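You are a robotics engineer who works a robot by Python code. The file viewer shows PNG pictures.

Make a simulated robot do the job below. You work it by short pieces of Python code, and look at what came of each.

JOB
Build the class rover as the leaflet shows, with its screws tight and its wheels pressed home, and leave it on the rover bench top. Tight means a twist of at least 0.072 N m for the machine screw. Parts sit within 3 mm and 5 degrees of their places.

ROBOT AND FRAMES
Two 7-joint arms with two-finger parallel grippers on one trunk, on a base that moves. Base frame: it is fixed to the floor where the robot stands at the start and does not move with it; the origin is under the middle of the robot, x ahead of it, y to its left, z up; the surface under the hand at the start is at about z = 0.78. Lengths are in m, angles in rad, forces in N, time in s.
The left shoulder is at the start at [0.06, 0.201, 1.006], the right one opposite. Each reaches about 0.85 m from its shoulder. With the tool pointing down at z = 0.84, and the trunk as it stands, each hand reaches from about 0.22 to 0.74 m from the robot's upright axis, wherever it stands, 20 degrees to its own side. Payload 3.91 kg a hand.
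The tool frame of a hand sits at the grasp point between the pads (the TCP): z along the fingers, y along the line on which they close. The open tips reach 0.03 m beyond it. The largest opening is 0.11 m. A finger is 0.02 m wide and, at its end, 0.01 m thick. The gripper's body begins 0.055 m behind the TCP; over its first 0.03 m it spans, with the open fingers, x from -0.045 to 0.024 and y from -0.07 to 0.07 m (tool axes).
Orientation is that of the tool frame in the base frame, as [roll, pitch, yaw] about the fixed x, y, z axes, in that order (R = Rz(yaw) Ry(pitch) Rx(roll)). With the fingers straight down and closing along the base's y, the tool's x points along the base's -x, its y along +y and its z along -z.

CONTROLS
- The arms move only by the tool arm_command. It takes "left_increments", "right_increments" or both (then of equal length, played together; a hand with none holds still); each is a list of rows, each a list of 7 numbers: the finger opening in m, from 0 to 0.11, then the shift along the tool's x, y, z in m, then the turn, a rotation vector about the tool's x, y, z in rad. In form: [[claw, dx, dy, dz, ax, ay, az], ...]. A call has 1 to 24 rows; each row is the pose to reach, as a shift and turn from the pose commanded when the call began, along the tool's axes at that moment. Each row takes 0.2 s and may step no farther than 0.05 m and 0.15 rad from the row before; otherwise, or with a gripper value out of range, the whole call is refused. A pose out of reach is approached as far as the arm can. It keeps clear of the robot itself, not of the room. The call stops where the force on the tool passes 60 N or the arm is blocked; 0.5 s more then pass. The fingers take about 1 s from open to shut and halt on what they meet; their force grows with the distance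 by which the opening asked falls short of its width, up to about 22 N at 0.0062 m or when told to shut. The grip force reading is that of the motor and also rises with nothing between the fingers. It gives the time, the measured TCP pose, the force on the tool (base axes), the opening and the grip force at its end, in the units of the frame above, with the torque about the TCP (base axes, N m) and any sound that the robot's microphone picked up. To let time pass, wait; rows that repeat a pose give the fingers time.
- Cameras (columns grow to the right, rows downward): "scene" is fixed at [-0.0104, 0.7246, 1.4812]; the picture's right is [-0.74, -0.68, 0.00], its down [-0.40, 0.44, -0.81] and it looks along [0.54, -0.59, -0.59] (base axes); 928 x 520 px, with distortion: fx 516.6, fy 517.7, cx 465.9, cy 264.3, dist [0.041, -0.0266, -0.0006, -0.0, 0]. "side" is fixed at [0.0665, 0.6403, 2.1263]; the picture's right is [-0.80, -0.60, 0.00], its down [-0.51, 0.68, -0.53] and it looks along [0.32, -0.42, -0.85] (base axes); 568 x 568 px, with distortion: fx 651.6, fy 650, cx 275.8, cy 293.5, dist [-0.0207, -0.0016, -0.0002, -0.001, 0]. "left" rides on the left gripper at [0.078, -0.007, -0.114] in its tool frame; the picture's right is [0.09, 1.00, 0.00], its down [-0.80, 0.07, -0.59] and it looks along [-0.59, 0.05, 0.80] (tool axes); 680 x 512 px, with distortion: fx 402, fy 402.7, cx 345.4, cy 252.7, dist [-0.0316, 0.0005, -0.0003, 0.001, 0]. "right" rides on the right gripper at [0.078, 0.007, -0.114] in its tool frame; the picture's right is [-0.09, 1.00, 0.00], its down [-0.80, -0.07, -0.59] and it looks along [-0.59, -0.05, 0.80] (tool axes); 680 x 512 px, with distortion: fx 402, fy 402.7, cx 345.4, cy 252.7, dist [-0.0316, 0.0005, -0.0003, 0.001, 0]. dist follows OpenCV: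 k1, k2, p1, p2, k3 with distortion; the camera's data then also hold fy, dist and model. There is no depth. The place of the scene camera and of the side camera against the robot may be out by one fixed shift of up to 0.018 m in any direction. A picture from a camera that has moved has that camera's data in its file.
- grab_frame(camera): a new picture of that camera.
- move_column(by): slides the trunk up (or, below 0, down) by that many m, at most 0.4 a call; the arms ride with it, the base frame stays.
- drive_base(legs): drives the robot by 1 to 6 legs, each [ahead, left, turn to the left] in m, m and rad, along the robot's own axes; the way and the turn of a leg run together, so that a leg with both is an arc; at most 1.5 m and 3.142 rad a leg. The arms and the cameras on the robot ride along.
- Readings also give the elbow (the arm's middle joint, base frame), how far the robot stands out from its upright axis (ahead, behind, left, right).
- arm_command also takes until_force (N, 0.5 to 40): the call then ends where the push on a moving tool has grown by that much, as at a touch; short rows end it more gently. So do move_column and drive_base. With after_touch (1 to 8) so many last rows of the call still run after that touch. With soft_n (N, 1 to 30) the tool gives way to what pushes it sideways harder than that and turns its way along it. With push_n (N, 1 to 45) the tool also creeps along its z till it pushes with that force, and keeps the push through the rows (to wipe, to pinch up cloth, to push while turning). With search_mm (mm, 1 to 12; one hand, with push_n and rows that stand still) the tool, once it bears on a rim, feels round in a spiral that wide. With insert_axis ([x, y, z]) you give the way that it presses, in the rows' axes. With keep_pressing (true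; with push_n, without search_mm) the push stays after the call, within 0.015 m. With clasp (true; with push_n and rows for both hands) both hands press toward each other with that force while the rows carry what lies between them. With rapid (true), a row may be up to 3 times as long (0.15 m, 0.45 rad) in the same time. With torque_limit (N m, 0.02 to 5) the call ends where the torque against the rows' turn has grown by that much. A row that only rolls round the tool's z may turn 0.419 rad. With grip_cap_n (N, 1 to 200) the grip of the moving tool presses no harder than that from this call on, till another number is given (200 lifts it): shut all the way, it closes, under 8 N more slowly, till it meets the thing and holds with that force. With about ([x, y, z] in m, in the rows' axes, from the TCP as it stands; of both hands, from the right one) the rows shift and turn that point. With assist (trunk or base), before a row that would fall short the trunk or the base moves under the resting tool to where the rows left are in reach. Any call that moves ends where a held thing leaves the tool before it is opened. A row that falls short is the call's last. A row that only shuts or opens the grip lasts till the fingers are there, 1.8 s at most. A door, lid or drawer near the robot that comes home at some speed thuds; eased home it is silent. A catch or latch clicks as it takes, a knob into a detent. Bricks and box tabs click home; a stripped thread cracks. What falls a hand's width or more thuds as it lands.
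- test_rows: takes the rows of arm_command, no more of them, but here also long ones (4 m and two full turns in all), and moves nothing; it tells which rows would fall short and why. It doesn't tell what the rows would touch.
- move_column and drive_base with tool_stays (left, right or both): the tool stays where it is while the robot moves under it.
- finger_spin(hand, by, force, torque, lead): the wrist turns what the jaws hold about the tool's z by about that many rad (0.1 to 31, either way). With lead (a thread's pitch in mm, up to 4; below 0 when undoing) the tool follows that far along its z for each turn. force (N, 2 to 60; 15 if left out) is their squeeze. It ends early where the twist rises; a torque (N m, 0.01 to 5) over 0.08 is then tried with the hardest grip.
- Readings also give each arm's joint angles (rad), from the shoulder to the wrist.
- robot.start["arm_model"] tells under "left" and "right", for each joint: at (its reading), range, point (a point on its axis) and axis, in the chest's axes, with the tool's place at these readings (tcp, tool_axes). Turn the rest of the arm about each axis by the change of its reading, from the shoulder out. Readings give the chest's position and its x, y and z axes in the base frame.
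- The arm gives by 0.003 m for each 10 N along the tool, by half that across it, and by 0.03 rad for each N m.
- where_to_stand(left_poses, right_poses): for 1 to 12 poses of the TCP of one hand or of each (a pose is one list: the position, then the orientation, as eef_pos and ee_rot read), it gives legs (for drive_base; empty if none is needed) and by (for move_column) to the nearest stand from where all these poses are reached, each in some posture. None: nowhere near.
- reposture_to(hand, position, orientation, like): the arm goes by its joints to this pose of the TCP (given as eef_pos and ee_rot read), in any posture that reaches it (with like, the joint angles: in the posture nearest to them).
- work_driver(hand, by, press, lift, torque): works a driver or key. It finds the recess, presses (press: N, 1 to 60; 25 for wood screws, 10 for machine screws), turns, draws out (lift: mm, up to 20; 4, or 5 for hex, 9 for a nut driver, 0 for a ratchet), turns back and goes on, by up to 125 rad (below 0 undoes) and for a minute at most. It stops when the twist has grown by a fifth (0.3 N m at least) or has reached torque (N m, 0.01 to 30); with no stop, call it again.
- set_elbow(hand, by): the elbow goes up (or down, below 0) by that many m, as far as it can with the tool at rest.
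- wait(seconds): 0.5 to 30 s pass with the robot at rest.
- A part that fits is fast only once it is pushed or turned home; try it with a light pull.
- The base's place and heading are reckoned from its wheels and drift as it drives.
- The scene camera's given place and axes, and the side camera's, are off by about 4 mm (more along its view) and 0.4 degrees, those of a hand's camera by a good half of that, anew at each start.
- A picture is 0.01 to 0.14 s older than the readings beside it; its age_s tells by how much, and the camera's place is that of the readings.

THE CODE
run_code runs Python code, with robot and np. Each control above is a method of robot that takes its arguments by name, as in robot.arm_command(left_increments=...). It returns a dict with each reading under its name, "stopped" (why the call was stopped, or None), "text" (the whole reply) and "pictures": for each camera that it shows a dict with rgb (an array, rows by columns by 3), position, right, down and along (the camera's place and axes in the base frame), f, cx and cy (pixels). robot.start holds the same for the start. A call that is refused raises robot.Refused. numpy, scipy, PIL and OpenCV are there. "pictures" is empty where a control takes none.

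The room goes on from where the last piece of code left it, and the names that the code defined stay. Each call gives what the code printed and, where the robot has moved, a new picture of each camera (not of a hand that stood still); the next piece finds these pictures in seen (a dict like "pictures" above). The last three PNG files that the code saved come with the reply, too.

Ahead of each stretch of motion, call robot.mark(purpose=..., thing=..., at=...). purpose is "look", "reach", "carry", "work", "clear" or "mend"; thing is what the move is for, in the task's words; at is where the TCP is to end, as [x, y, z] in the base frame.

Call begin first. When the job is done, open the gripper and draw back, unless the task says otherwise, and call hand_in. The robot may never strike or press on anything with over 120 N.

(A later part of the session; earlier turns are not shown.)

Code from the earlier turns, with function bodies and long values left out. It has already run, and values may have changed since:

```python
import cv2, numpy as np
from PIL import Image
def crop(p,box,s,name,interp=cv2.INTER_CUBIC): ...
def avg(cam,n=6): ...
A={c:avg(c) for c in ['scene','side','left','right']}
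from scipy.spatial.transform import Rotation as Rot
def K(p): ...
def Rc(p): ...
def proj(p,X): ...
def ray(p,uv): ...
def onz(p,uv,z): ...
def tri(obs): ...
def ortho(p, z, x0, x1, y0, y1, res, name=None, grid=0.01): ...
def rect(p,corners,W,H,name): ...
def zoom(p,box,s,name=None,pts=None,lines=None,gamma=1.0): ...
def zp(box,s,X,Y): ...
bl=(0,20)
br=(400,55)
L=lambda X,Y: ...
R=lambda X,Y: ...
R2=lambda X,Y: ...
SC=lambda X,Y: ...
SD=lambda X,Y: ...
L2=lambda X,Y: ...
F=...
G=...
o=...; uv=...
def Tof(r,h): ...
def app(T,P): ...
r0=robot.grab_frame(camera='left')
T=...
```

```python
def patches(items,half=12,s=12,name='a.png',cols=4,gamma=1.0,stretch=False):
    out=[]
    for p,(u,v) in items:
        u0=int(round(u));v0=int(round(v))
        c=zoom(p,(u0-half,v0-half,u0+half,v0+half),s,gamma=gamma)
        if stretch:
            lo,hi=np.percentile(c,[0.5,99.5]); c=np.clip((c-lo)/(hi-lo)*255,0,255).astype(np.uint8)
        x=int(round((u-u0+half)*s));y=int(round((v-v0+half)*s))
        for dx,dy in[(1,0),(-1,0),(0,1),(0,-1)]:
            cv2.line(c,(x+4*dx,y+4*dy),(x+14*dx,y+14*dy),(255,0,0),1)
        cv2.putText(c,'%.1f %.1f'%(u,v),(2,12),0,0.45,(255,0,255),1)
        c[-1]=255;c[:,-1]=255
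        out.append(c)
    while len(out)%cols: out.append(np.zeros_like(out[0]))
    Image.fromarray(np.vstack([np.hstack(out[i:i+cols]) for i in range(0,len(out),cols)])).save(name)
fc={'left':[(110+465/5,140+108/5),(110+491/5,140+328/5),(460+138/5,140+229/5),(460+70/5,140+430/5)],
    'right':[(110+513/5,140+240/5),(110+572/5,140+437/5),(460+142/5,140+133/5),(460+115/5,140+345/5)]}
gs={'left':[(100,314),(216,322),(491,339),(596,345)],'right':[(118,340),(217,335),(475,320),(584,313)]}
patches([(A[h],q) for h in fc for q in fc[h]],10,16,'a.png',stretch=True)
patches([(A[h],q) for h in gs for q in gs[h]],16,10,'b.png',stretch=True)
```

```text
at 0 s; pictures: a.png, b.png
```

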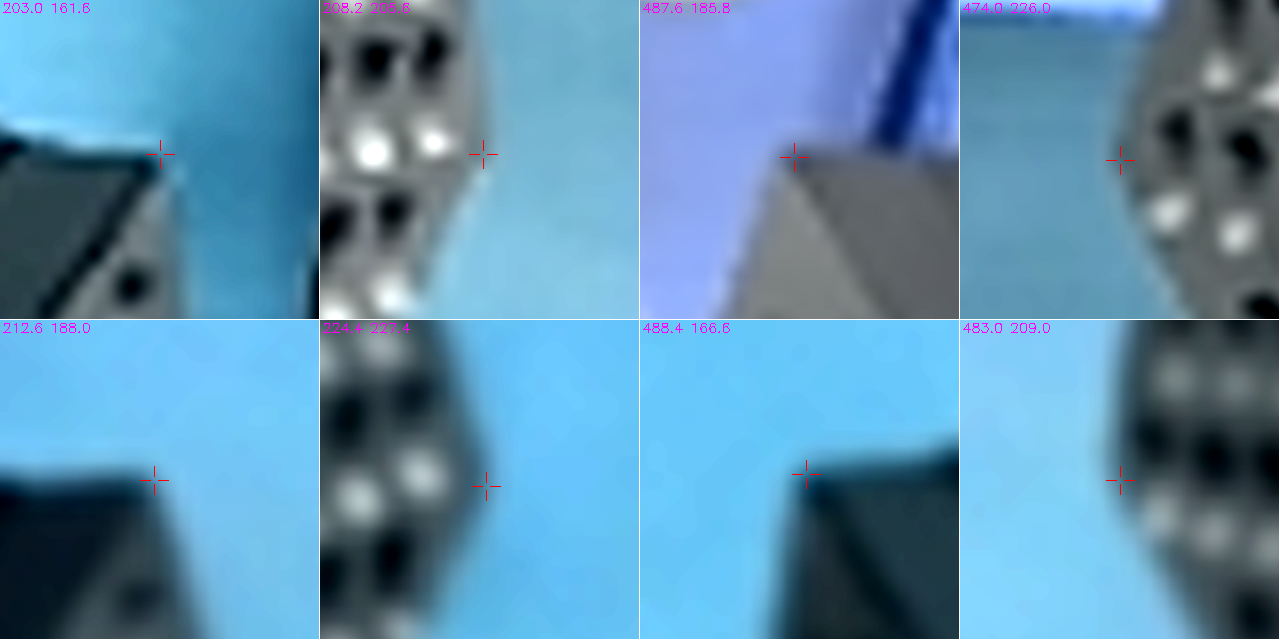

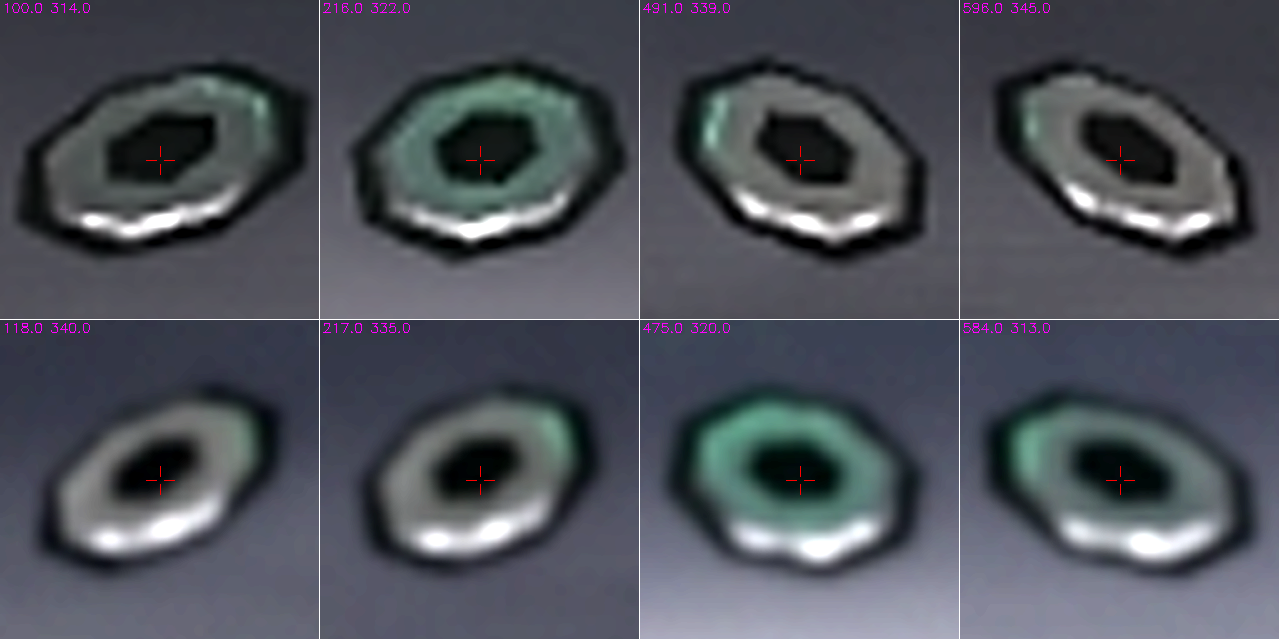

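```python
from scipy.optimize import least_squares
fc={'left':[(203.4,161.8),(208.5,205.6),(487.0,185.7),(474.0,226.2)],'right':[(212.7,187.8),(224.5,227.2),(487.8,166.4),(482.5,209.3)]}
gs={'left':[(100.1,312.8),(216.6,320.7),(491.4,337.8),(596.7,344.0)],'right':[(117.6,338.8),(216.7,333.9),(474.7,319.1),(584.0,312.1)]}
def nominal(h):
    a=np.radians(5)*(1 if h=='left' else -1); ph=np.arcsin(0.5943)
    r=np.array([np.sin(a),np.cos(a),0]); e=np.array([np.cos(a),-np.sin(a),0])
    al=-np.sin(ph)*e+np.cos(ph)*np.array([0,0,1.]); d=np.cross(al,r)
    T=np.eye(4);T[:3,:3]=np.c_[r,d,al];T[:3,3]=0.078*e+[0,0,-0.1142];return T
NOM={h:nominal(h) for h in['left','right']}
for c in A: A[c]['cam']=c
def Tcam(p):
    T=np.eye(4);T[:3,:3]=Rc(p).T;T[:3,3]=p['position'];return T
def dT(d):
    T=np.eye(4);T[:3,:3]=Rot.from_rotvec(d[3:]).as_matrix();T[:3,3]=d[:3];return T
def withT(p,T):
    q=dict(p);q['right'],q['down'],q['along']=T[:3,0],T[:3,1],T[:3,2];q['position']=T[:3,3];return q
def pj(p,T,X):
    Xc=(np.atleast_2d(X)-T[:3,3])@T[:3,:3]
    x=Xc[:,0]/Xc[:,2];y=Xc[:,1]/Xc[:,2];k1,k2,p1,p2,k3=p['dist'];r2=x*x+y*y
    f=1+k1*r2+k2*r2*r2
    return np.c_[(x*f+2*p1*x*y+p2*(r2+2*x*x))*p['f']+p['cx'],(y*f+p1*(r2+2*y*y)+2*p2*x*y)*p['fy']+p['cy']]
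sc=lambda X,Y:(A['scene'],zp((340,295),12,X,Y)); sd=lambda X,Y:(A['side'],zp((140,350),12,X,Y)); lf=lambda X,Y:(A['left'],zp((405,60),8,X,Y))
F.update({'soR':[sc(464,248),sd(397,330),lf(541,1131)],'soF':[sc(609,346),sd(540,426),lf(615,881)],
'pinRt':[sc(692,262),sd(606,343),lf(502,890)],'pinRb':[sc(708,403),sd(622,420),lf(443,777)],
'pinLt':[sc(540,372),sd(488,477),lf(774,900)],'pinLb':[sc(554,510),sd(508,550),lf(698,795)]})
for k in ['hub','rack1','rack2','bolt','scr','b7']: F[k]=F[k][:2]+G[k]
F['b4']=F['b4'][:2]+[SC(880,528)]
F['rack3']=[R2(120,237),SC(1125,309),SD(773,414)]
F['rack4']=[R2(250,901),SD(585,311)]
F['bolt2']=[R2(474,141),SC(1071,367),SD(733,489)]
F['scr2']=[R2(336,380),SC(1044,290),SD(711,424)]
F['hub2']=[(A['right'],(275.3,291.5)),SC(900,117),SD(592,212)]
CAMS=['left','right','scene','side']
DEL={c:np.zeros(6) for c in CAMS}
def BA(F,verbose=True,picsig=(0.0003,0.0007),extra=None):
    keys=list(F); pics=[]
    for k in keys:
        for p,_ in F[k]:
            if p['cam'] in('left','right') and not any(p is q for q in pics): pics.append(p)
    idx={id(p):i for i,p in enumerate(pics)}
    X0=np.array([tri([(cal(p),uv) for p,uv in F[k]])[0] for k in keys])
    n0=24+3+4+3; n1=n0+6*len(pics)
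    x0=np.r_[np.concatenate([DEL[c] for c in CAMS]),0,0,0,0.024,0.021,0.038,-0.06,0.01,0.055,0.03,np.zeros(6*len(pics)),X0.ravel()]
    TC={id(p):Tcam(p) for k in keys for p,_ in F[k]}
    def res(x,detail=False):
        D={c:dT(x[6*i:6*i+6]) for i,c in enumerate(CAMS)}; sh=x[24:27]; g=x[27:31]; f=x[31:34]
        P=x[n1:].reshape(-1,3); out=[];det={}
        PT=[TC[id(p)]@dT(x[n0+6*i:n0+6*i+6])@D[p['cam']] for i,p in enumerate(pics)]
        for k,X in zip(keys,P):
            e=[]
            for p,uv in F[k]:
                T=PT[idx[id(p)]] if id(p) in idx else TC[id(p)]@D[p['cam']]
                e.append(pj(p,T,X)[0]-uv)
            det[k]=np.round(e,1).tolist(); out.append(np.ravel(e)/0.4)
        for h in['left','right']:
            T=NOM[h]@D[h]
            e=pj(A[h],T,[[f[0],-f[1],f[2]],[-f[0],-f[1],f[2]],[f[0],f[1],f[2]],[-f[0],f[1],f[2]]])-fc[h]
            e2=pj(A[h],T,[[g[0],-g[2],g[3]],[g[0],-g[1],g[3]],[g[0],g[1],g[3]],[g[0],g[2],g[3]]])-gs[h]
            det[h]=np.round(np.r_[e,e2],1).tolist(); out+= [e.ravel()/0.4,e2.ravel()/0.25]
        out.append((f-[0.01,0.055,0.03])/[0.0003,0.0003,0.0005])
        for i,c in enumerate(CAMS):
            d=x[6*i:6*i+6]
            if i<2: out.append(d/np.r_[[0.002]*3,[0.004]*3])
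            else: out.append(np.r_[d[:3]-Rc(A[c])@sh,d[3:]]/np.r_[[0.004,0.004,0.007],[0.006]*3])
        out.append(sh/0.01)
        out.append((x[n0:n1].reshape(-1,6)/np.r_[[picsig[0]]*3,[picsig[1]]*3]).ravel())
        if extra: out.append(extra(dict(zip(keys,P))))
        return det if detail else np.concatenate(out)
    s=least_squares(res,x0,x_scale=0.001,loss='soft_l1',f_scale=2)
    x=s.x
    sig=np.sqrt(np.diag(np.linalg.pinv(s.jac.T@s.jac)))
    for i,c in enumerate(CAMS):
        DEL[c]=x[6*i:6*i+6]; print(c,np.round(DEL[c]*1000,2),'+-',np.round(sig[6*i:6*i+6]*1000,1))
    print('shift',x[24:27],'g',x[27:31],'f',x[31:34],'cost',s.cost,len(s.fun))
    for i,p in enumerate(pics): p['adj']=x[n0+6*i:n0+6*i+6]
    P=dict(zip(keys,x[n1:].reshape(-1,3)))
    if verbose:
        det=res(x,True)
        for k in det: print(k,P.get(k),det[k])
    return P
def cal(p,adj=True):
    T=Tcam(p)
    if adj and 'adj' in p: T=T@dT(p['adj'])
    return withT(p,T@dT(DEL[p['cam']]))
P=BA(F)
```

```text
left [-0.14 -0.37  2.14 -1.33  1.16 -2.35] +- [0.2 0.5 0.9 2.6 1.4 0.6]
right [-1.69 -0.56 -2.81  0.93  0.53 -3.77] +- [0.2 0.5 0.9 2.6 1.2 0.6]
scene [ 7.21  1.2  11.29 -2.3   2.24 -7.42] +- [4.1 3.7 4.8 3.4 3.6 3.6]
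side [ 6.67 -0.21 -1.31  1.53  3.72 -3.15] +- [5.4 5.  4.8 3.1 3.4 2.2]
shift [-0.0033 -0.006  -0.0028] g [ 0.0228  0.025   0.0456 -0.0623] f [0.0096 0.0551 0.03  ] cost 29.00185448794651 238
b1 [ 0.4796 -0.0006  0.7941] [[0.0, -0.2], [-0.0, 0.3]]
b2 [0.4836 0.0146 0.7948] [[0.0, -0.1], [-0.0, 0.2]]
b3 [0.5092 0.0076 0.7947] [[-0.0, 0.1], [0.0, -0.1]]
b4 [ 0.5047 -0.0077  0.795 ] [[-0.2, 0.1], [0.0, -0.2], [-0.5, 0.1]]
b5 [0.4905 0.0372 0.7942] [[-0.0, 0.1], [0.0, -0.1]]
b6 [0.4946 0.0522 0.7948] [[0.0, -0.2], [-0.0, 0.2]]
b7 [0.5199 0.045  0.7952] [[-0.1, 0.2], [-0.0, -0.5], [-0.4, -0.2]]
b8 [0.5155 0.03   0.7946] [[-0.1, 0.4], [0.0, -0.4]]
hub [0.6066 0.0555 0.7935] [[-0.1, 0.1], [0.1, -0.0], [-0.0, 0.2]]
rack1 [ 0.5343 -0.1196  0.7804] [[0.1, 0.4], [0.0, -0.2], [0.4, 0.1], [0.3, -0.0]]
rack2 [ 0.6828 -0.1153  0.7796] [[-0.1, -0.0], [0.0, 0.0], [-0.1, 0.1]]
bolt [ 0.6963 -0.1793  0.7815] [[0.0, 0.1], [-0.0, 0.0], [0.1, 0.0], [0.0, 0.2]]
brd1 [ 0.6122 -0.1337  0.7907] [[0.0, -0.1], [0.0, 0.1]]
brd2 [ 0.6699 -0.1321  0.7907] [[-0.0, 0.0], [-0.0, -0.0]]
scr [ 0.5592 -0.1552  0.7975] [[0.2, -0.1], [0.0, -0.1], [0.3, -0.2], [-0.2, -1.1]]
h1 [ 0.6253 -0.1812  0.7915] [[0.0, -0.1], [0.0, 0.1]]
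h2 [ 0.6596 -0.1802  0.7914] [[-0.0, 0.1], [-0.0, -0.1]]
p1 [ 0.6226 -0.1653  0.7918] [[-0.0, 0.0], [-0.0, -0.0]]
t1 [ 0.6352 -0.1469  0.8009] [[0.0, -0.2], [0.0, 0.2]]
t4 [ 0.6565 -0.1463  0.8011] [[0.0, -0.3], [0.0, 0.4]]
soR [0.5987 0.2885 0.8158] [[0.0, 0.2], [0.1, -0.2], [0.0, 0.1]]
soF [0.5647 0.2877 0.8164] [[0.1, 0.1], [0.1, 0.1], [0.0, 0.1]]
pinRt [0.5633 0.2714 0.8248] [[0.1, -0.3], [-0.4, 0.3], [-0.1, -0.1]]
pinRb [0.5625 0.2716 0.7946] [[0.1, 0.1], [-0.1, -0.2], [0.0, 0.0]]
pinLt [0.5619 0.3035 0.8244] [[-0.1, -0.2], [0.1, 0.4], [-0.1, 0.0]]
pinLb [0.5619 0.3036 0.7946] [[0.1, 0.2], [0.1, -0.2], [0.0, 0.1]]
rack3 [ 0.5387 -0.2485  0.7799] [[-0.1, -0.0], [-0.2, -0.4], [-0.1, 0.7]]
rack4 [ 0.6846 -0.2426  0.7837] [[0.0, -0.1], [-0.0, -0.1]]
bolt2 [ 0.526  -0.1846  0.7819] [[-0.1, -0.1], [-0.0, -0.2], [-0.2, 0.2]]
scr2 [ 0.5622 -0.2116  0.7954] [[0.1, -0.0], [0.1, 0.4], [0.0, -0.7]]
hub2 [ 0.7271 -0.3089  0.7906] [[-0.0, 0.1], [-0.1, 0.2], [0.3, 0.1]]
left None [[-0.2, -0.0], [0.2, -0.0], [0.1, -0.5], [-0.3, -0.1], [0.0, -0.1], [-0.0, 0.1], [0.0, 0.2], [-0.0, -0.1]]
right None [[-0.3, 0.1], [0.1, 0.3], [0.1, 0.4], [-0.2, -0.2], [0.0, -0.0], [0.0, -0.2], [-0.0, -0.0], [0.1, 0.1]]
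at 0 s; pictures: none, as the robot has not moved
```

```python
C={c:cal(A[c]) for c in A}
ortho(C['left'],0.7946,0.46,0.635,0.225,0.35,0.00015,'a.png',0.01)
ortho(C['left'],0.7947,0.47,0.55,-0.02,0.2,0.00015,'b.png',0.01)
ortho(C['scene'],0.7946,0.46,0.635,0.225,0.35,0.00015,'c.png',0.01)
```

```text
at 0 s; pictures: a.png, b.png, c.png
```

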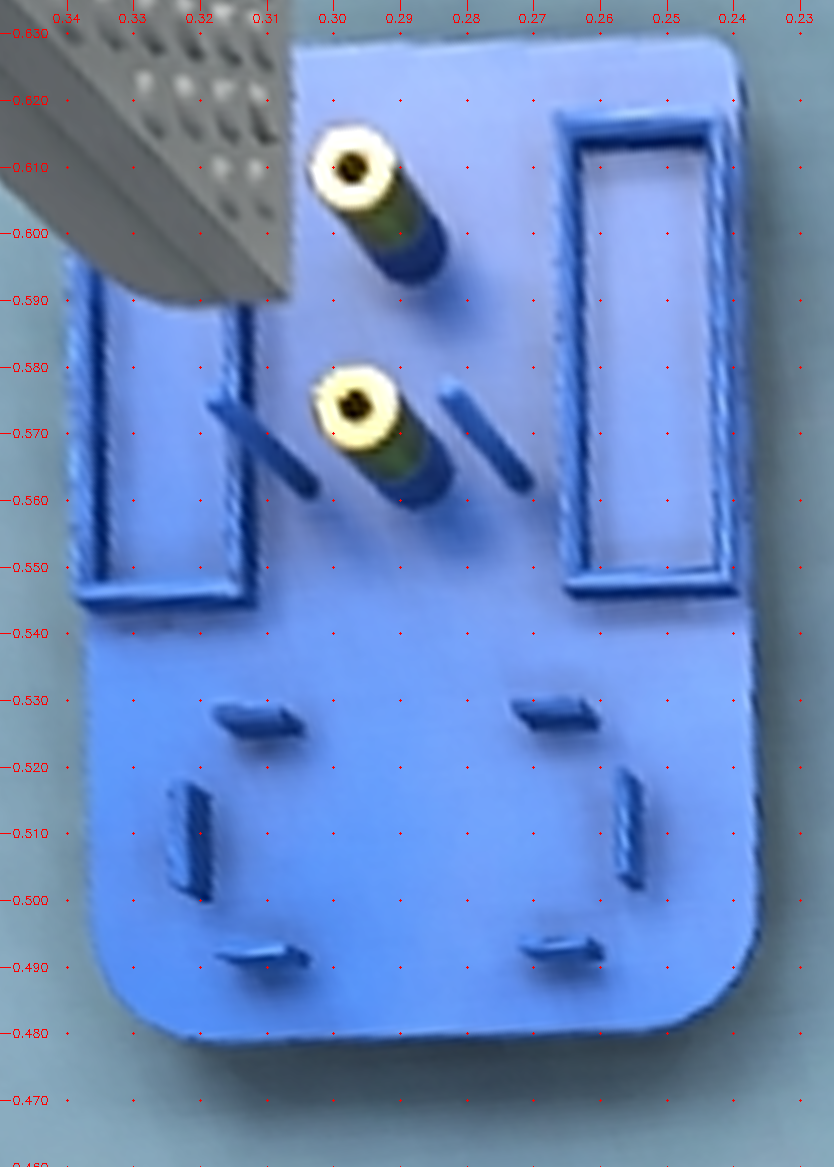

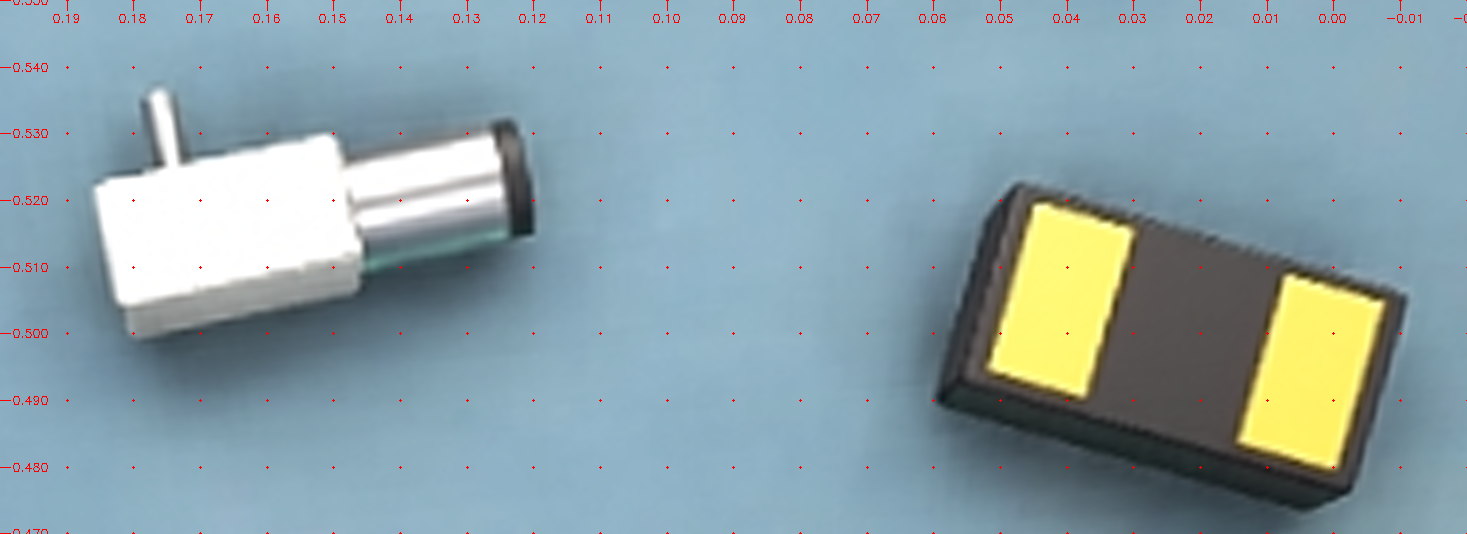

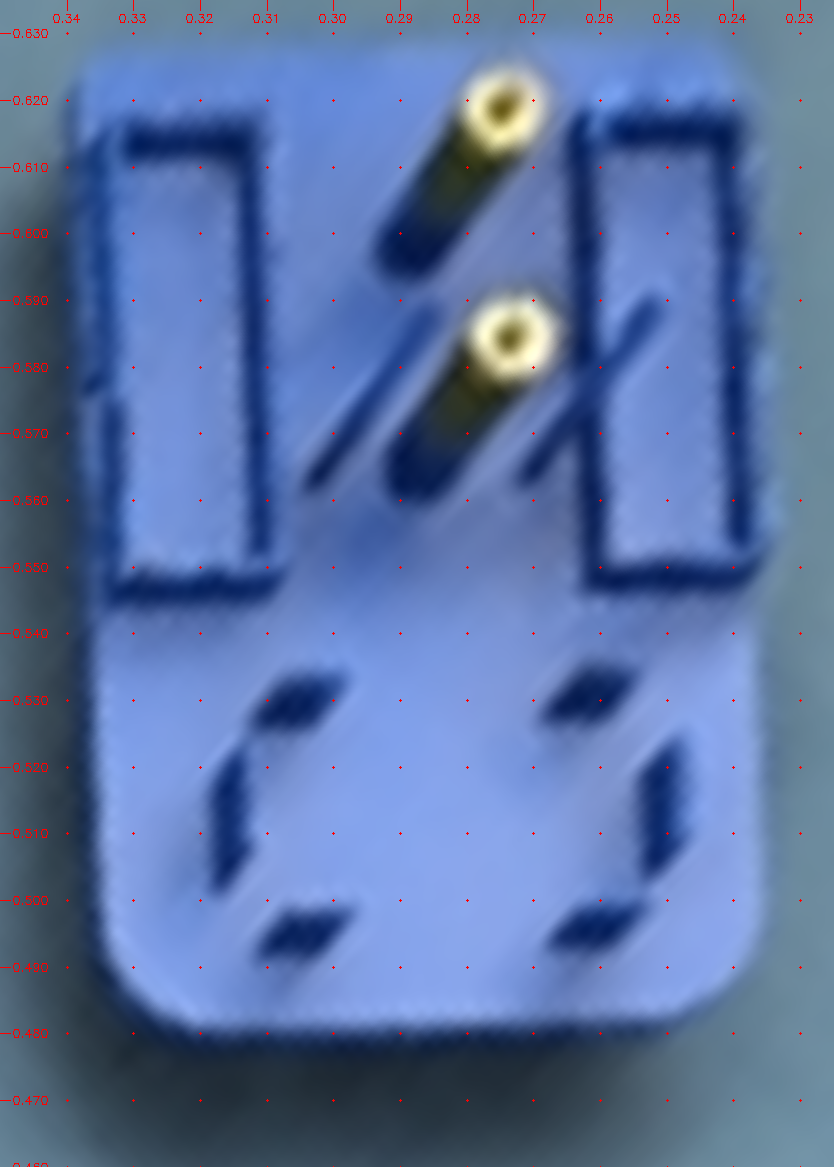

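```python
zoom(A['scene'],(540,280,928,520),3,'a.png',gamma=0.6)
zoom(A['side'],(290,280,568,568),4,'b.png',gamma=0.6)
import inspect
print([m for m in dir(robot) if not m.startswith('_')])
print(robot.where_to_stand(left_poses=[[0.641,-0.181,0.83,np.pi,0,np.pi],[0.5,0.02,0.82,np.pi,0,np.pi/2],[0.58,0.32,0.83,np.pi,0,np.pi]],right_poses=[[0.82,-0.27,0.81,np.pi,0,np.pi/2],[0.55,-0.42,0.81,np.pi,0,np.pi]]))
```

```text
['Refused', 'start']
{'stopped': None, 'text': 'legs: [[0.225, -0.075, 0.0], [0.0, 0.0, 0.262]]\nby: 0.1', 'legs': [[0.225, -0.075, 0.0], [0.0, 0.0, 0.262]], 'by': 0.1, 'pictures': {}}
at 0 s; pictures: scene, side, a.png, b.png
```

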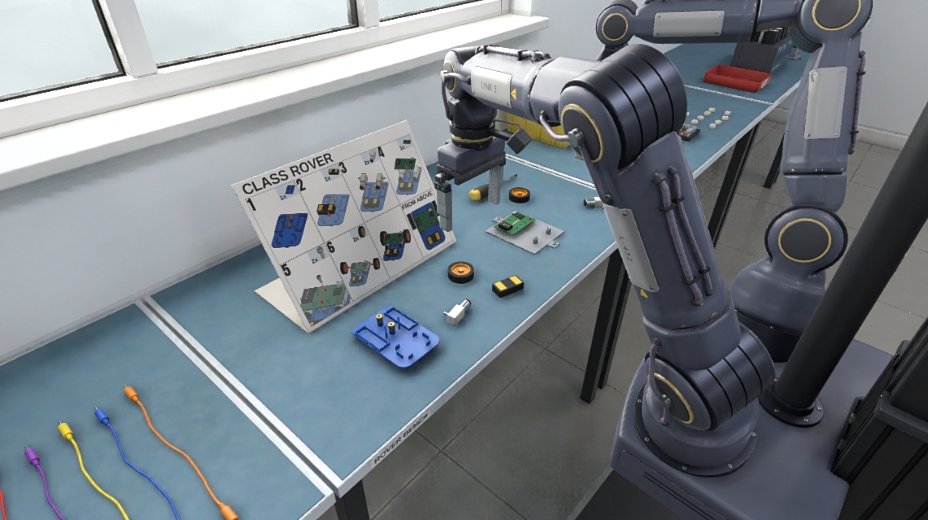

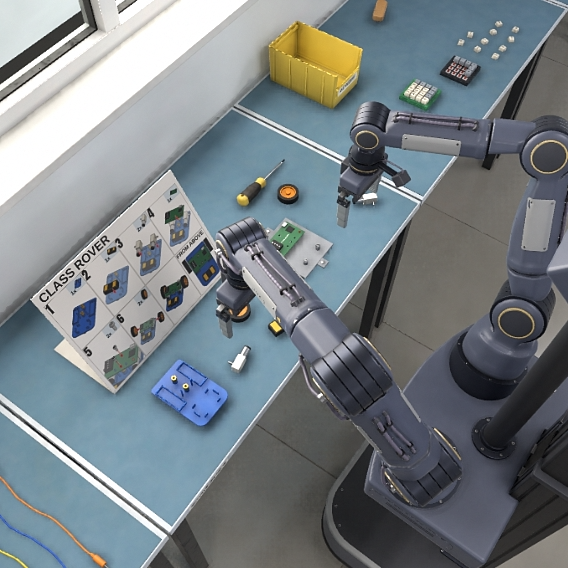

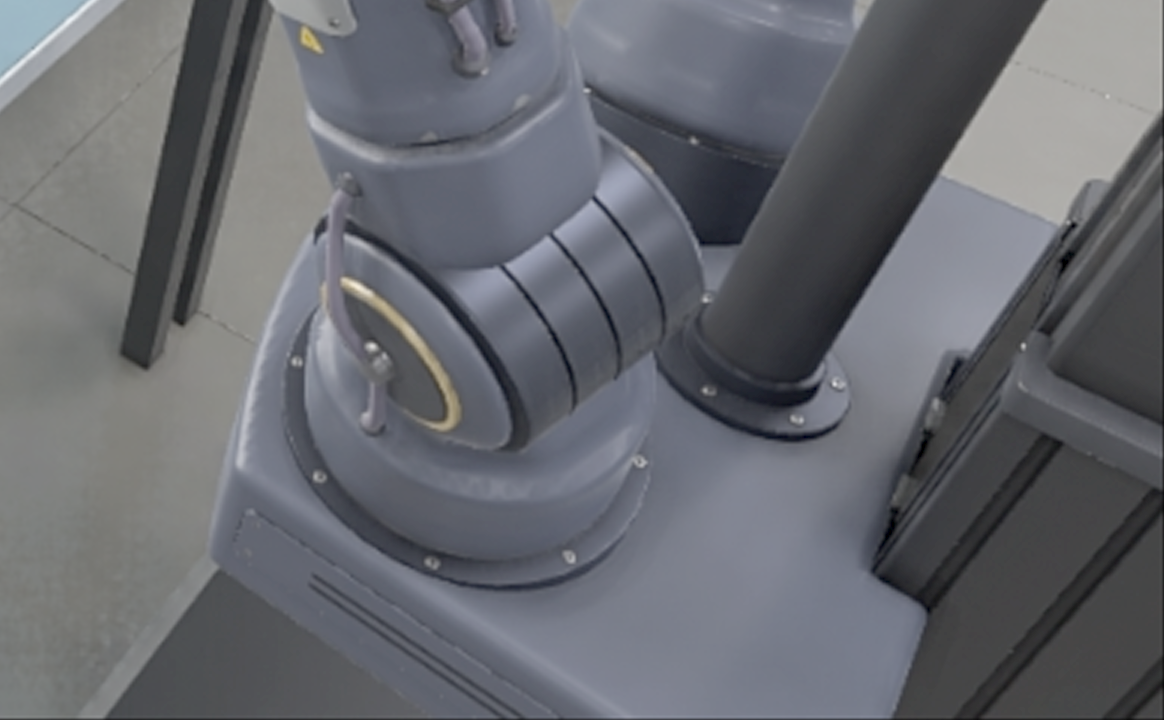

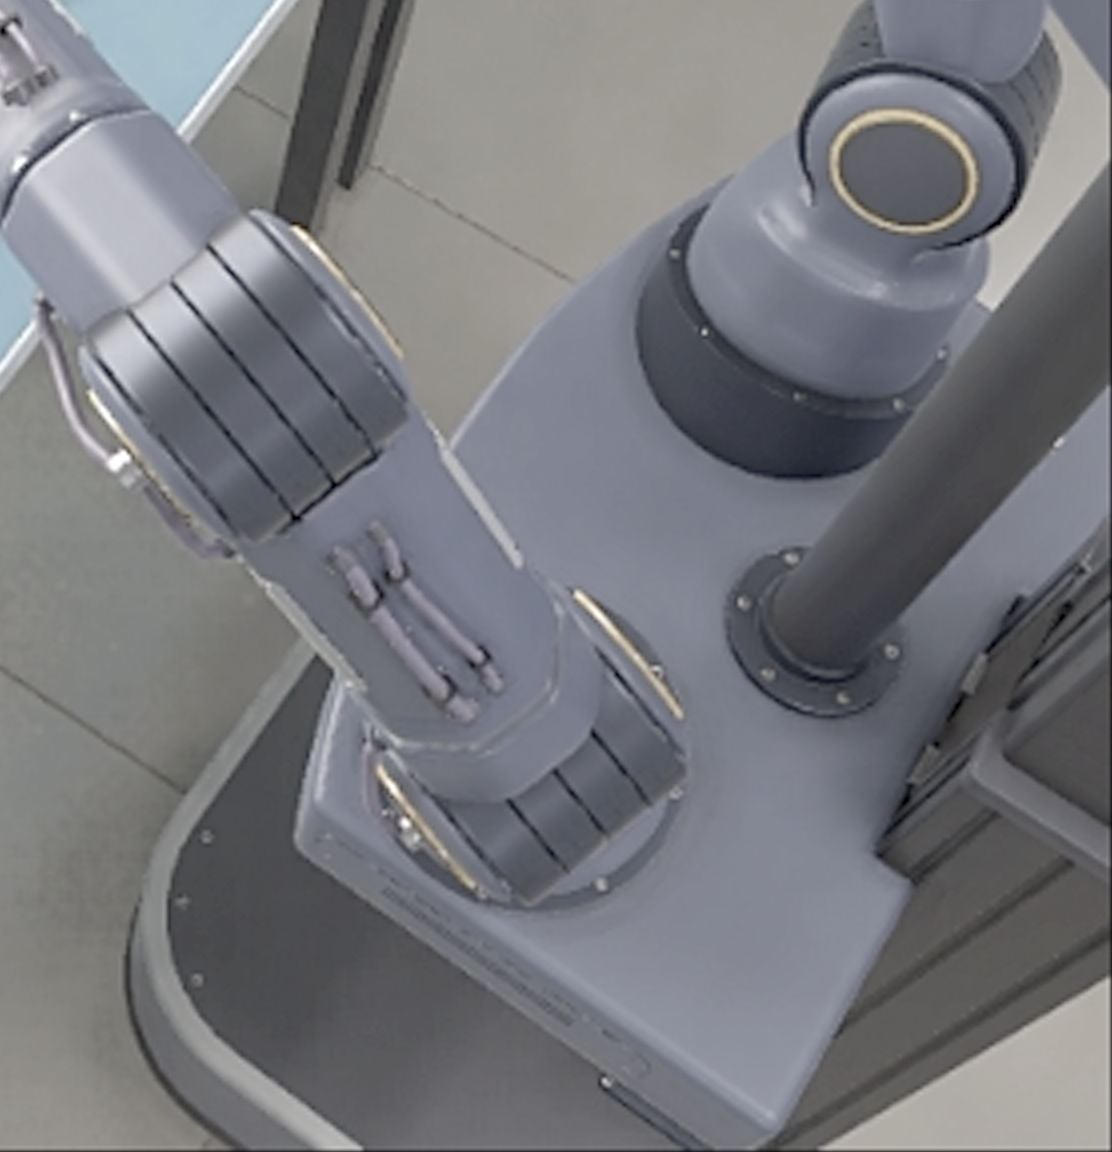

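```python
print('chest corner',tri([(C['scene'],zp((540,280),3,237,463)),(C['side'],zp((290,280),4,313,805))]))
print('chest corner low',tri([(C['scene'],zp((540,280),3,214,558)),(C['side'],zp((290,280),4,298,845))]))
for q in [(545,325),(450,450),(640,232)]: print(onz(C['side'],zp((290,280),4,*q),0.83))
for q in [(185,800),(310,640)]: print('base',onz(C['side'],zp((290,280),4,*q),0.27))
AM=robot.start['arm_model']
def FK(h,q,chest,joints=False):
    m=AM[h]; T=np.eye(4); pts=[]
    for i in range(7):
        pts.append(app(T,m['point'][i])+chest)
        a=np.array(m['axis'][i]);a=a/np.linalg.norm(a);p=np.array(m['point'][i])
        R=Rot.from_rotvec(a*(q[i]-m['at'][i])).as_matrix()
        J=np.eye(4);J[:3,:3]=R;J[:3,3]=p-R@p; T=T@J
    E=np.eye(4);E[:3,:3]=Rot.from_matrix(np.array(m['tool_axes']).T).as_matrix();E[:3,3]=m['tcp']
    T=T@E;T[:3,3]+=chest
    return (T,np.array(pts)) if joints else T
def IK(h,T,q0,chest,w=0.003):
    lo,hi=np.array(AM[h]['range']).T
    def f(q):
        E=FK(h,q,chest)
        return np.r_[(E[:3,3]-T[:3,3]),0.2*Rot.from_matrix(E[:3,:3]@T[:3,:3].T).as_rotvec(),w*(q-q0)]
    s=least_squares(f,np.clip(q0,lo+.06,hi-.06),bounds=(lo+.05,hi-.05))
    return s.x,np.linalg.norm(f(s.x)[:6])
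def pose(p,R):
    T=np.eye(4);T[:3,:3]=R;T[:3,3]=p;return T
def Rz(d): return Rot.from_euler('z',d,degrees=True).as_matrix()
def Ry(d): return Rot.from_euler('y',d,degrees=True).as_matrix()
def Rx(d): return Rot.from_euler('x',d,degrees=True).as_matrix()
DOWN=np.diag([-1.,1,-1])
def Rd(yaw): return Rz(yaw)@DOWN
def Rzx(z,x):
    z=np.array(z,float);z/=np.linalg.norm(z);x=np.array(x,float);x=x-z*(x@z);x/=np.linalg.norm(x);return np.c_[x,np.cross(z,x),z]
from scipy.spatial.transform import Slerp
def simpath(h,Ts,q,chest,n=6,names=None):
    T0=FK(h,q,chest)
    for j,T in enumerate(Ts):
        sl=Slerp([0,1],Rot.from_matrix([T0[:3,:3],T[:3,:3]]));worst=0
        for t in np.linspace(0,1,n+1)[1:]:
            q,e=IK(h,pose(T0[:3,3]*(1-t)+T[:3,3]*t,sl(t).as_matrix()),q,chest);worst=max(worst,e)
        pts=FK(h,q,chest,True)[1]
        print(h[0],names[j] if names else j,'err %.4f'%worst,np.round(q,2),'elb',np.round(pts[3],2),'wr',np.round(pts[5],2))
        T0=T
    return q
ch=np.array([0.0027+0.16,0,1.0052])
qL=np.array(AM['left']['at']);qR=np.array(AM['right']['at'])
qL1=simpath('left',[pose([0.5,0.022,0.812],Rd(74)),pose([0.51,0.287,0.83],Rd(91)),pose([0.517,0.16,0.815],Rd(101)),pose([0.587,0.252,0.835],Rd(1))],qL,ch)
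qR1=simpath('right',[pose([0.565,-0.41,0.812],Rd(45)),pose([0.55,-0.35,0.95],Rd(45))],qR,ch)
for nm,xr in [('xR up',[0,0,1]),('xR back',[-1,0,0]),('xR down',[0,0,-1]),('xR fwd',[1,0,0])]:
    print(nm)
    simpath('right',[pose([0.55,-0.027,1.0],Rzx([0,1,0],xr))],qR1,ch,10)
    simpath('left',[pose([0.55,0.027,1.0],Rzx([0,-1,0],-np.array(xr)))],qL1,ch,10)
```

```text
chest corner (array([0.1316, 0.231 , 0.8416]), [0.85, 0.85])
chest corner low (array([0.1305, 0.228 , 0.7616]), [0.57, 0.57])
[ 0.1737 -0.0748  0.83  ]
[0.1768 0.0212 0.83  ]
[ 0.1603 -0.1582  0.83  ]
base [0.2369 0.1024 0.27  ]
base [ 0.2303 -0.0515  0.27  ]
l 0 err 0.0000 [-0.8   0.78 -0.3   2.07 -0.17  0.51  2.02] elb [0.39 0.12 1.29] wr [0.5  0.02 1.02]
l 1 err 0.0000 [-0.2   0.42 -0.52  2.17 -0.27  0.52  1.55] elb [0.35 0.28 1.31] wr [0.51 0.29 1.04]
l 2 err 0.0000 [-0.57  0.62 -0.51  2.19 -0.14  0.45  2.03] elb [0.39 0.2  1.3 ] wr [0.52 0.16 1.02]
l 3 err 0.0000 [ 0.05  0.53 -0.06  1.93 -0.5   0.71  0.3 ] elb [0.39 0.31 1.28] wr [0.59 0.25 1.04]
r 0 err 0.0000 [ 0.6   0.52  0.12  1.81 -0.57  0.73 -0.88] elb [ 0.36 -0.39  1.25] wr [ 0.57 -0.41  1.02]
r 1 err 0.0000 [ 0.47  0.19  0.23  1.85 -0.44  1.06 -0.81] elb [ 0.28 -0.34  1.31] wr [ 0.55 -0.35  1.15]
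xR up
r 0 err 0.0000 [0.3  0.6  0.25 2.08 1.25 1.18 0.54] elb [ 0.4  -0.35  1.25] wr [ 0.55 -0.23  1.  ]
l 0 err 0.0001 [ 1.05  1.32  1.41  2.08 -0.1   0.56 -1.5 ] elb [0.38 0.5  0.99] wr [0.55 0.23 1.  ]
xR back
r 0 err 0.0000 [ 0.56  0.67  0.58  2.08  1.12  1.01 -0.96] elb [ 0.4  -0.4   1.22] wr [ 0.55 -0.23  1.  ]
l 0 err 0.0000 [-0.02  0.59 -0.14  2.08  1.36  1.37  2.05] elb [0.41 0.29 1.27] wr [0.55 0.23 1.  ]
xR down
r 0 err 0.0000 [ 0.66  0.72  0.71  2.08  1.05  0.94 -2.48] elb [ 0.4  -0.42  1.2 ] wr [ 0.55 -0.23  1.  ]
l 0 err 0.0000 [0.37 0.61 0.34 2.08 1.22 1.14 0.55] elb [0.4  0.36 1.24] wr [0.55 0.23 1.  ]
xR fwd
r 0 err 0.0003 [ 1.05  1.38  1.45  2.08 -0.23  0.57 -2.95] elb [ 0.38 -0.49  0.97] wr [ 0.55 -0.23  1.  ]
l 0 err 0.0000 [ 0.75  0.78  0.84  2.08  0.96  0.85 -0.84] elb [0.39 0.44 1.18] wr [0.55 0.23 1.  ]
at 0 s; pictures: none, as the robot has not moved
```

```python
from scipy.ndimage import uniform_filter1d
ST={'r':robot.start}; GR={'left':0.11,'right':0.11}; LOG=[]
TM={h:None for h in GR}
def toolT(p): return Tcam(p)@np.linalg.inv(NOM[p['cam']])
def update(r):
    if 'left_eef_pos' in r: ST['r']=r; LOG.append({k:v for k,v in r.items() if k!='pictures'})
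    return r
def snap(c,n=3):
    p=avg(c,n);p['cam']=c;return p
def cur(h):
    p=robot.grab_frame(camera=h)['pictures'][h];p['cam']=h
    return toolT(p)
def plan(T0,wps,g0,v=0.04,w=0.13,blend=0.04,acc=2.5,vend=None):
    # wps: list of (T,grip or None); returns list of (T,grip), rounded corners, eased
    Ts=[T0]+[a for a,_ in wps]; gsq=[g0]
    for _,g in wps: gsq.append(gsq[-1] if g is None else g)
    seg=[max(np.linalg.norm(b[:3,3]-a[:3,3])/v,Rot.from_matrix(b[:3,:3]@a[:3,:3].T).magnitude()/w,1e-3) for a,b in zip(Ts,Ts[1:])]
    s=np.r_[0,np.cumsum(seg)]; N=max(int(s[-1]*40),20); ss=np.linspace(0,s[-1],N)
    pos=np.c_[[np.interp(ss,s,[T[i,3] for T in Ts]) for i in range(3)]].T
    q=Slerp(s,Rot.from_matrix([T[:3,:3] for T in Ts]))(ss).as_quat()
    for i in range(1,N):
        if q[i]@q[i-1]<0:q[i]=-q[i]
    D=np.c_[pos,q]
    k=int(blend/v/(ss[1]))
    if k>0 and len(wps)>1:
        cs=np.vstack([np.zeros(7),np.cumsum(D,0)]);E=D.copy()
        for i in range(N):
            m=min(k,i,N-1-i);E[i]=(cs[i+m+1]-cs[i-m])/(2*m+1)
        D=E
    n=int(np.ceil(s[-1]+min(acc,s[-1])));n=max(n,2)
    ta=min(acc,n/2);tt=np.linspace(0,n,2001);vv=np.minimum(1,np.minimum(tt,n-tt)/ta);u=np.r_[0,np.cumsum((vv[1:]+vv[:-1])/2)];u/=u[-1]
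    out=[]
    for j in range(1,n+1):
        sj=np.interp(j,tt,u)*s[-1]; d=np.array([np.interp(sj,ss,D[:,i]) for i in range(7)])
        out.append((pose(d[:3],Rot.from_quat(d[3:]).as_matrix()),float(np.interp(sj,s,gsq))))
    return out
def row(T0,T,g):
    D=np.linalg.inv(T0)@T
    return [float(np.clip(g,0,0.11))]+D[:3,3].tolist()+Rot.from_matrix(D[:3,:3]).as_rotvec().tolist()
def stretch(pl,n):
    return pl+[pl[-1]]*(n-len(pl))
def show(r,hs=('left','right')):
    print('t',r.get('t'),'stopped:',r['stopped'])
    for h in hs:
        print(' ',h,r[h+'_eef_pos'],r[h+'_ee_rot'],'F',r[h+'_contact_force'],'M',r[h+'_moment'],'w',r[h+'_grip_width'],r[h+'_finger_force'],'q',np.round(r[h+'_joint angles'],2).tolist())
    known=('t:','left_','right_','trunk travel','robot x','stands out','chest')
    for l in r['text'].split('\n'):
        if not l.startswith(known): print('   >',l)
def go(left=None,right=None,test=False,kw=None,quiet=False,**pk):
    W={h:w for h,w in(('left',left),('right',right)) if w}
    T0={h:cur(h) for h in W}
    PL={h:plan(T0[h],W[h],GR[h],**pk) for h in W}
    n=max(len(p) for p in PL.values()); PL={h:stretch(p,n) for h,p in PL.items()}
    if test:
        ix=np.unique(np.linspace(0,n-1,min(n,24)).round().astype(int))
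        print(n,robot.test_rows(**{h+'_increments':[row(T0[h],*PL[h][i]) for i in ix] for h in W})['text']);return PL
    nch=int(np.ceil(n/24));sz=int(np.ceil(n/nch))
    for i in range(0,n,sz):
        r=update(robot.arm_command(**{h+'_increments':[row(T0[h],*x) for x in PL[h][i:i+sz]] for h in W},**(kw or {})))
        for h in W: T0[h],GR[h]=PL[h][min(i+sz,n)-1]
        if r['stopped']: break
    if not quiet:
        show(r,list(W))
        for h in W:
            T=cur(h);Tt=W[h][-1][0]
            print('  err mm',np.round((T[:3,3]-Tt[:3,3])*1000,2),'deg',np.round(Rot.from_matrix(T[:3,:3]@Tt[:3,:3].T).as_rotvec(degrees=True),2),'read-cam',np.round((np.array(r[h+'_eef_pos'])-T[:3,3])*1000,2))
    return r
def grip(h,g,n=1,**kw):
    r=update(robot.arm_command(**{h+'_increments':[[g,0,0,0,0,0,0]]*n},**kw));GR[h]=g;show(r,[h]);return r
ZB=0.777
bat=np.mean([P['b%d'%i] for i in range(1,9)],0);print(bat)
Tb=pose([bat[0],bat[1],0.862],Rd(74.1))
go(left=[(Tb,0.06)],test=True)
robot.mark(purpose='reach',thing='battery',at=[bat[0],bat[1],0.812])
r=go(left=[(pose([bat[0],bat[1]+0.005,0.91],Rd(70)),0.06),(Tb,0.06)])
B1=snap('left')
```

```text
[0.4997 0.0223 0.7947]
13 every row is in reach
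t 4.1 stopped: None
  left [0.4986, 0.0227, 0.8616] [-3.139, -0.006, -1.845] F [-0.2, 0.0, -0.8] M [0.02, 0.03, -0.02] w 0.0601 0.1 q [-0.57, 0.88, -0.25, 1.5, -0.16, 0.92, 1.79]
   > left joints allow a turn about the tool's z of: [5.411, -1.92]
  err mm [-2.38 -1.1   0.45] deg [-0.27 -0.08  0.14] read-cam [ 1.29  1.52 -0.85]
at 4 s; pictures: scene, left, side
```

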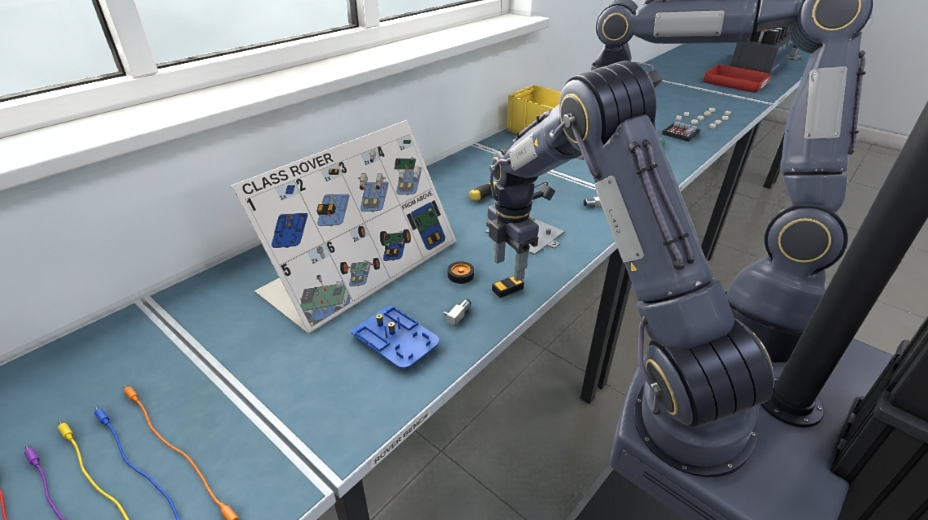

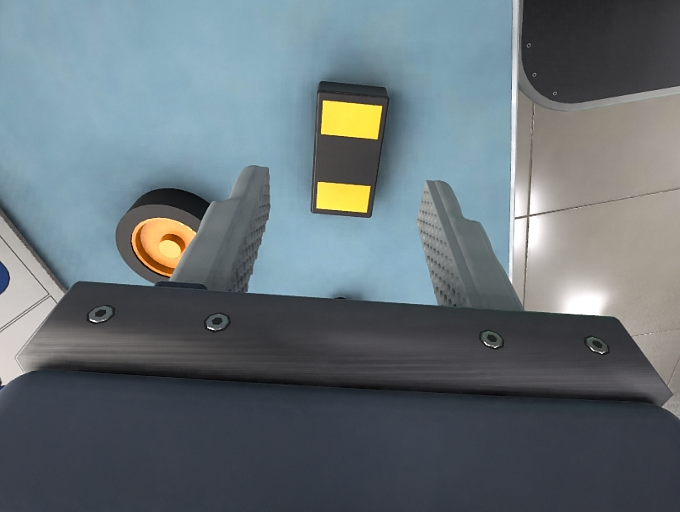

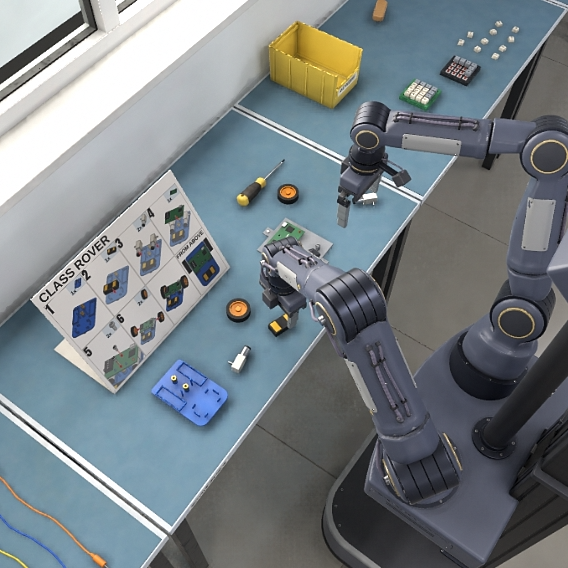

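```python
print(r['text'])
for p in [r['pictures']['left'],B1,seen['left']]:
    p['cam']='left';T=toolT(p);print(T[:3,3],Rot.from_matrix(T[:3,:3]).as_euler('xyz'),p['age_s'])
def FKr(r,h):
    T=FK(h,np.array(r[h+'_joint angles']),np.zeros(3));Cc=pose(r['chest position'],Rot.from_matrix(np.array(r['chest axes']).T).as_matrix());return Cc@T
T=FKr(r,'left');print('fk',T[:3,3],Rot.from_matrix(T[:3,:3]).as_euler('xyz'))
def quadfit(p,seed,chan=lambda im:im[...,0].astype(float)-im[...,2],thr=None):
    # sub-pixel corners of a coloured quadrilateral
    g=chan(p['rgb']); s=g[int(seed[1]),int(seed[0])]
    t=thr if thr is not None else s*0.5
    n,lab=cv2.connectedComponents((g>t).astype(np.uint8)); m=(lab==lab[int(seed[1]),int(seed[0])]).astype(np.uint8)
    c=max(cv2.findContours(m,cv2.RETR_EXTERNAL,cv2.CHAIN_APPROX_NONE)[0],key=len)
    for e in np.arange(1,12,0.5):
        q=cv2.approxPolyDP(cv2.convexHull(c),e,True).reshape(-1,2).astype(float)
        if len(q)==4:break
    from scipy.ndimage import map_coordinates as mc
    Ls=[]
    for a,b in zip(q,np.roll(q,-1,0)):
        d=(b-a)/np.linalg.norm(b-a);nn=np.array([d[1],-d[0]]);pts=[]
        for tt in np.linspace(.15,.85,15):
            o=a+(b-a)*tt;k=np.linspace(-2.5,2.5,51);pr=mc(g,[o[1]+k*nn[1],o[0]+k*nn[0]],order=1)
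            mid=(pr[0]+pr[-1])/2;i=np.argmin(abs(pr-mid));pts.append(o+k[i]*nn)
        pts=np.array(pts);c0=pts.mean(0);u=np.linalg.svd(pts-c0)[2][1];Ls.append((u,u@c0))
    return np.array([np.linalg.solve([Ls[i-1][0],Ls[i][0]],[Ls[i-1][1],Ls[i][1]]) for i in range(4)])
def batcorners(p,Xs):
    uv=proj(cal(p),Xs);out=[]
    for part in(uv[:4],uv[4:]):
        q=quadfit(p,part.mean(0))
        for u in part: out.append(q[np.argmin(np.linalg.norm(q-u,axis=1))])
    return np.array(out),uv
BX=np.array([P['b%d'%i] for i in range(1,9)])
o,uv=batcorners(B1,BX);print(o-uv)
print(onz(cal(B1),o,0.7947)-BX)
```

```text
t: 4.1
left_eef_pos: [0.4986, 0.0227, 0.8616]
left_ee_rot: [-3.139, -0.006, -1.845]
left_contact_force: [-0.2, 0.0, -0.8]
left_moment: [0.02, 0.03, -0.02]
left_grip_width: 0.0601
left_finger_force: 0.1
left_joint angles: [-0.572, 0.876, -0.253, 1.504, -0.157, 0.915, 1.792]
left_elbow: [0.2765, 0.1456, 1.2586]
right_eef_pos: [0.4592, -0.1905, 1.0733]
right_ee_rot: [3.14, -0.001, 3.14]
right_contact_force: [-0.3, 0.3, 0.4]
right_moment: [0.0, 0.03, 0.02]
right_grip_width: 0.11
right_finger_force: 0.0
right_joint angles: [-0.087, 0.323, 0.225, 1.475, -0.407, 1.471, 0.372]
right_elbow: [0.1675, -0.2996, 1.3083]
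left joints allow a turn about the tool's z of: [5.411, -1.92]
trunk travel left (down, up): [-0.45, 0.14]
robot x, y, heading: [0.0035, 0.0, -0.003]
stands out: [0.559, 0.287, 0.297, 0.376]
chest position: [0.0029, -0.0009, 1.0052]
chest axes: [[1.0, 0.0, -0.002], [0.0, 1.0, 0.0006], [0.002, -0.0006, 1.0]]
Traceback (most recent call last):
  File "code15", line 3, in <module>
    for p in [r['pictures']['left'],B1,seen['left']]:
              ~~~~~~~~~~~~~^^^^^^^^
KeyError: 'left'
at 4 s; pictures: none, as the robot has not moved
```

```python
print(r['pictures'].keys(), seen.keys())
for p in [B1,snap('left',1)]:
    T=toolT(p);print(T[:3,3],Rot.from_matrix(T[:3,:3]).as_euler('xyz'),p['age_s'])
def FKr(r,h):
    T=FK(h,np.array(r[h+'_joint angles']),np.zeros(3));Cc=pose(r['chest position'],Rot.from_matrix(np.array(r['chest axes']).T).as_matrix());return Cc@T
for rr in [robot.start,r]:
  for h in ['left','right']:
    T=FKr(rr,h);print('fk',T[:3,3],Rot.from_matrix(T[:3,:3]).as_euler('xyz'))
print(cur('right')[:3,3],toolT(A['right'])[:3,3],toolT(A['left'])[:3,3])
from scipy.ndimage import map_coordinates as mc
def quadfit(p,seed,chan=lambda im:im[...,0].astype(float)-im[...,2],thr=None):
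    g=chan(p['rgb']); s=g[int(seed[1]),int(seed[0])]
    t=thr if thr is not None else s*0.5
    n,lab=cv2.connectedComponents((g>t).astype(np.uint8)); m=(lab==lab[int(seed[1]),int(seed[0])]).astype(np.uint8)
    c=max(cv2.findContours(m,cv2.RETR_EXTERNAL,cv2.CHAIN_APPROX_NONE)[0],key=len)
    for e in np.arange(1,12,0.5):
        q=cv2.approxPolyDP(cv2.convexHull(c),e,True).reshape(-1,2).astype(float)
        if len(q)==4:break
    g=p['rgb'].astype(float)@[.299,.587,.114]
    Ls=[]
    for a,b in zip(q,np.roll(q,-1,0)):
        d=(b-a)/np.linalg.norm(b-a);nn=np.array([d[1],-d[0]]);pts=[]
        for tt in np.linspace(.15,.85,15):
            o=a+(b-a)*tt;k=np.linspace(-2.5,2.5,51);pr=mc(g,[o[1]+k*nn[1],o[0]+k*nn[0]],order=1)
            mid=(pr[0]+pr[-1])/2;i=np.argmin(abs(pr-mid));pts.append(o+k[i]*nn)
        pts=np.array(pts);c0=pts.mean(0);u=np.linalg.svd(pts-c0)[2][1];Ls.append((u,u@c0))
    return np.array([np.linalg.solve([Ls[i-1][0],Ls[i][0]],[Ls[i-1][1],Ls[i][1]]) for i in range(4)])
def batcorners(p,Xs):
    uv=proj(cal(p),Xs);out=[]
    for part in(uv[:4],uv[4:]):
        q=quadfit(p,part.mean(0))
        for u in part: out.append(q[np.argmin(np.linalg.norm(q-u,axis=1))])
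    return np.array(out),uv
BX=np.array([P['b%d'%i] for i in range(1,9)])
o,uv=batcorners(B1,BX);print(o-uv)
print(onz(cal(B1),o,0.7947)-BX)
```

```text
dict_keys([]) dict_keys(['scene', 'right', 'left', 'side'])
[0.4973 0.0212 0.8625] [-3.139  -0.0042 -1.8458] 0.014
[0.4973 0.0212 0.8625] [-3.139  -0.0042 -1.8458] 0.014
fk [0.4901 0.1518 1.0542] [-3.1416  0.0018 -3.1405]
fk [ 0.4572 -0.1906  1.0736] [-3.1411  0.0008  3.1398]
fk [0.498  0.022  0.8632] [-3.1362 -0.0047 -1.8486]
fk [ 0.4573 -0.1912  1.0734] [-3.1412 -0.0002  3.1398]
[ 0.4579 -0.1906  1.0727] [ 0.4597 -0.1901  1.0727] [0.491  0.1517 1.0541]
[[ 5.5257  1.111 ]
 [ 4.8102 -0.3694]
 [ 5.3262 -1.3255]
 [ 5.5378  0.2697]
 [ 4.9871  0.7562]
 [ 4.3518 -0.0736]
 [ 4.5899 -0.9958]
 [ 4.341   0.5465]]
[[-0.0023  0.0007  0.0006]
 [-0.0022  0.0003 -0.0001]
 [-0.0025 -0.0002  0.    ]
 [-0.0023  0.0006 -0.0003]
 [-0.0024  0.0006  0.0005]
 [-0.0022  0.0004 -0.0001]
 [-0.0024  0.0001 -0.0005]
 [-0.002   0.0007  0.0001]]
at 4 s; pictures: none, as the robot has not moved
```

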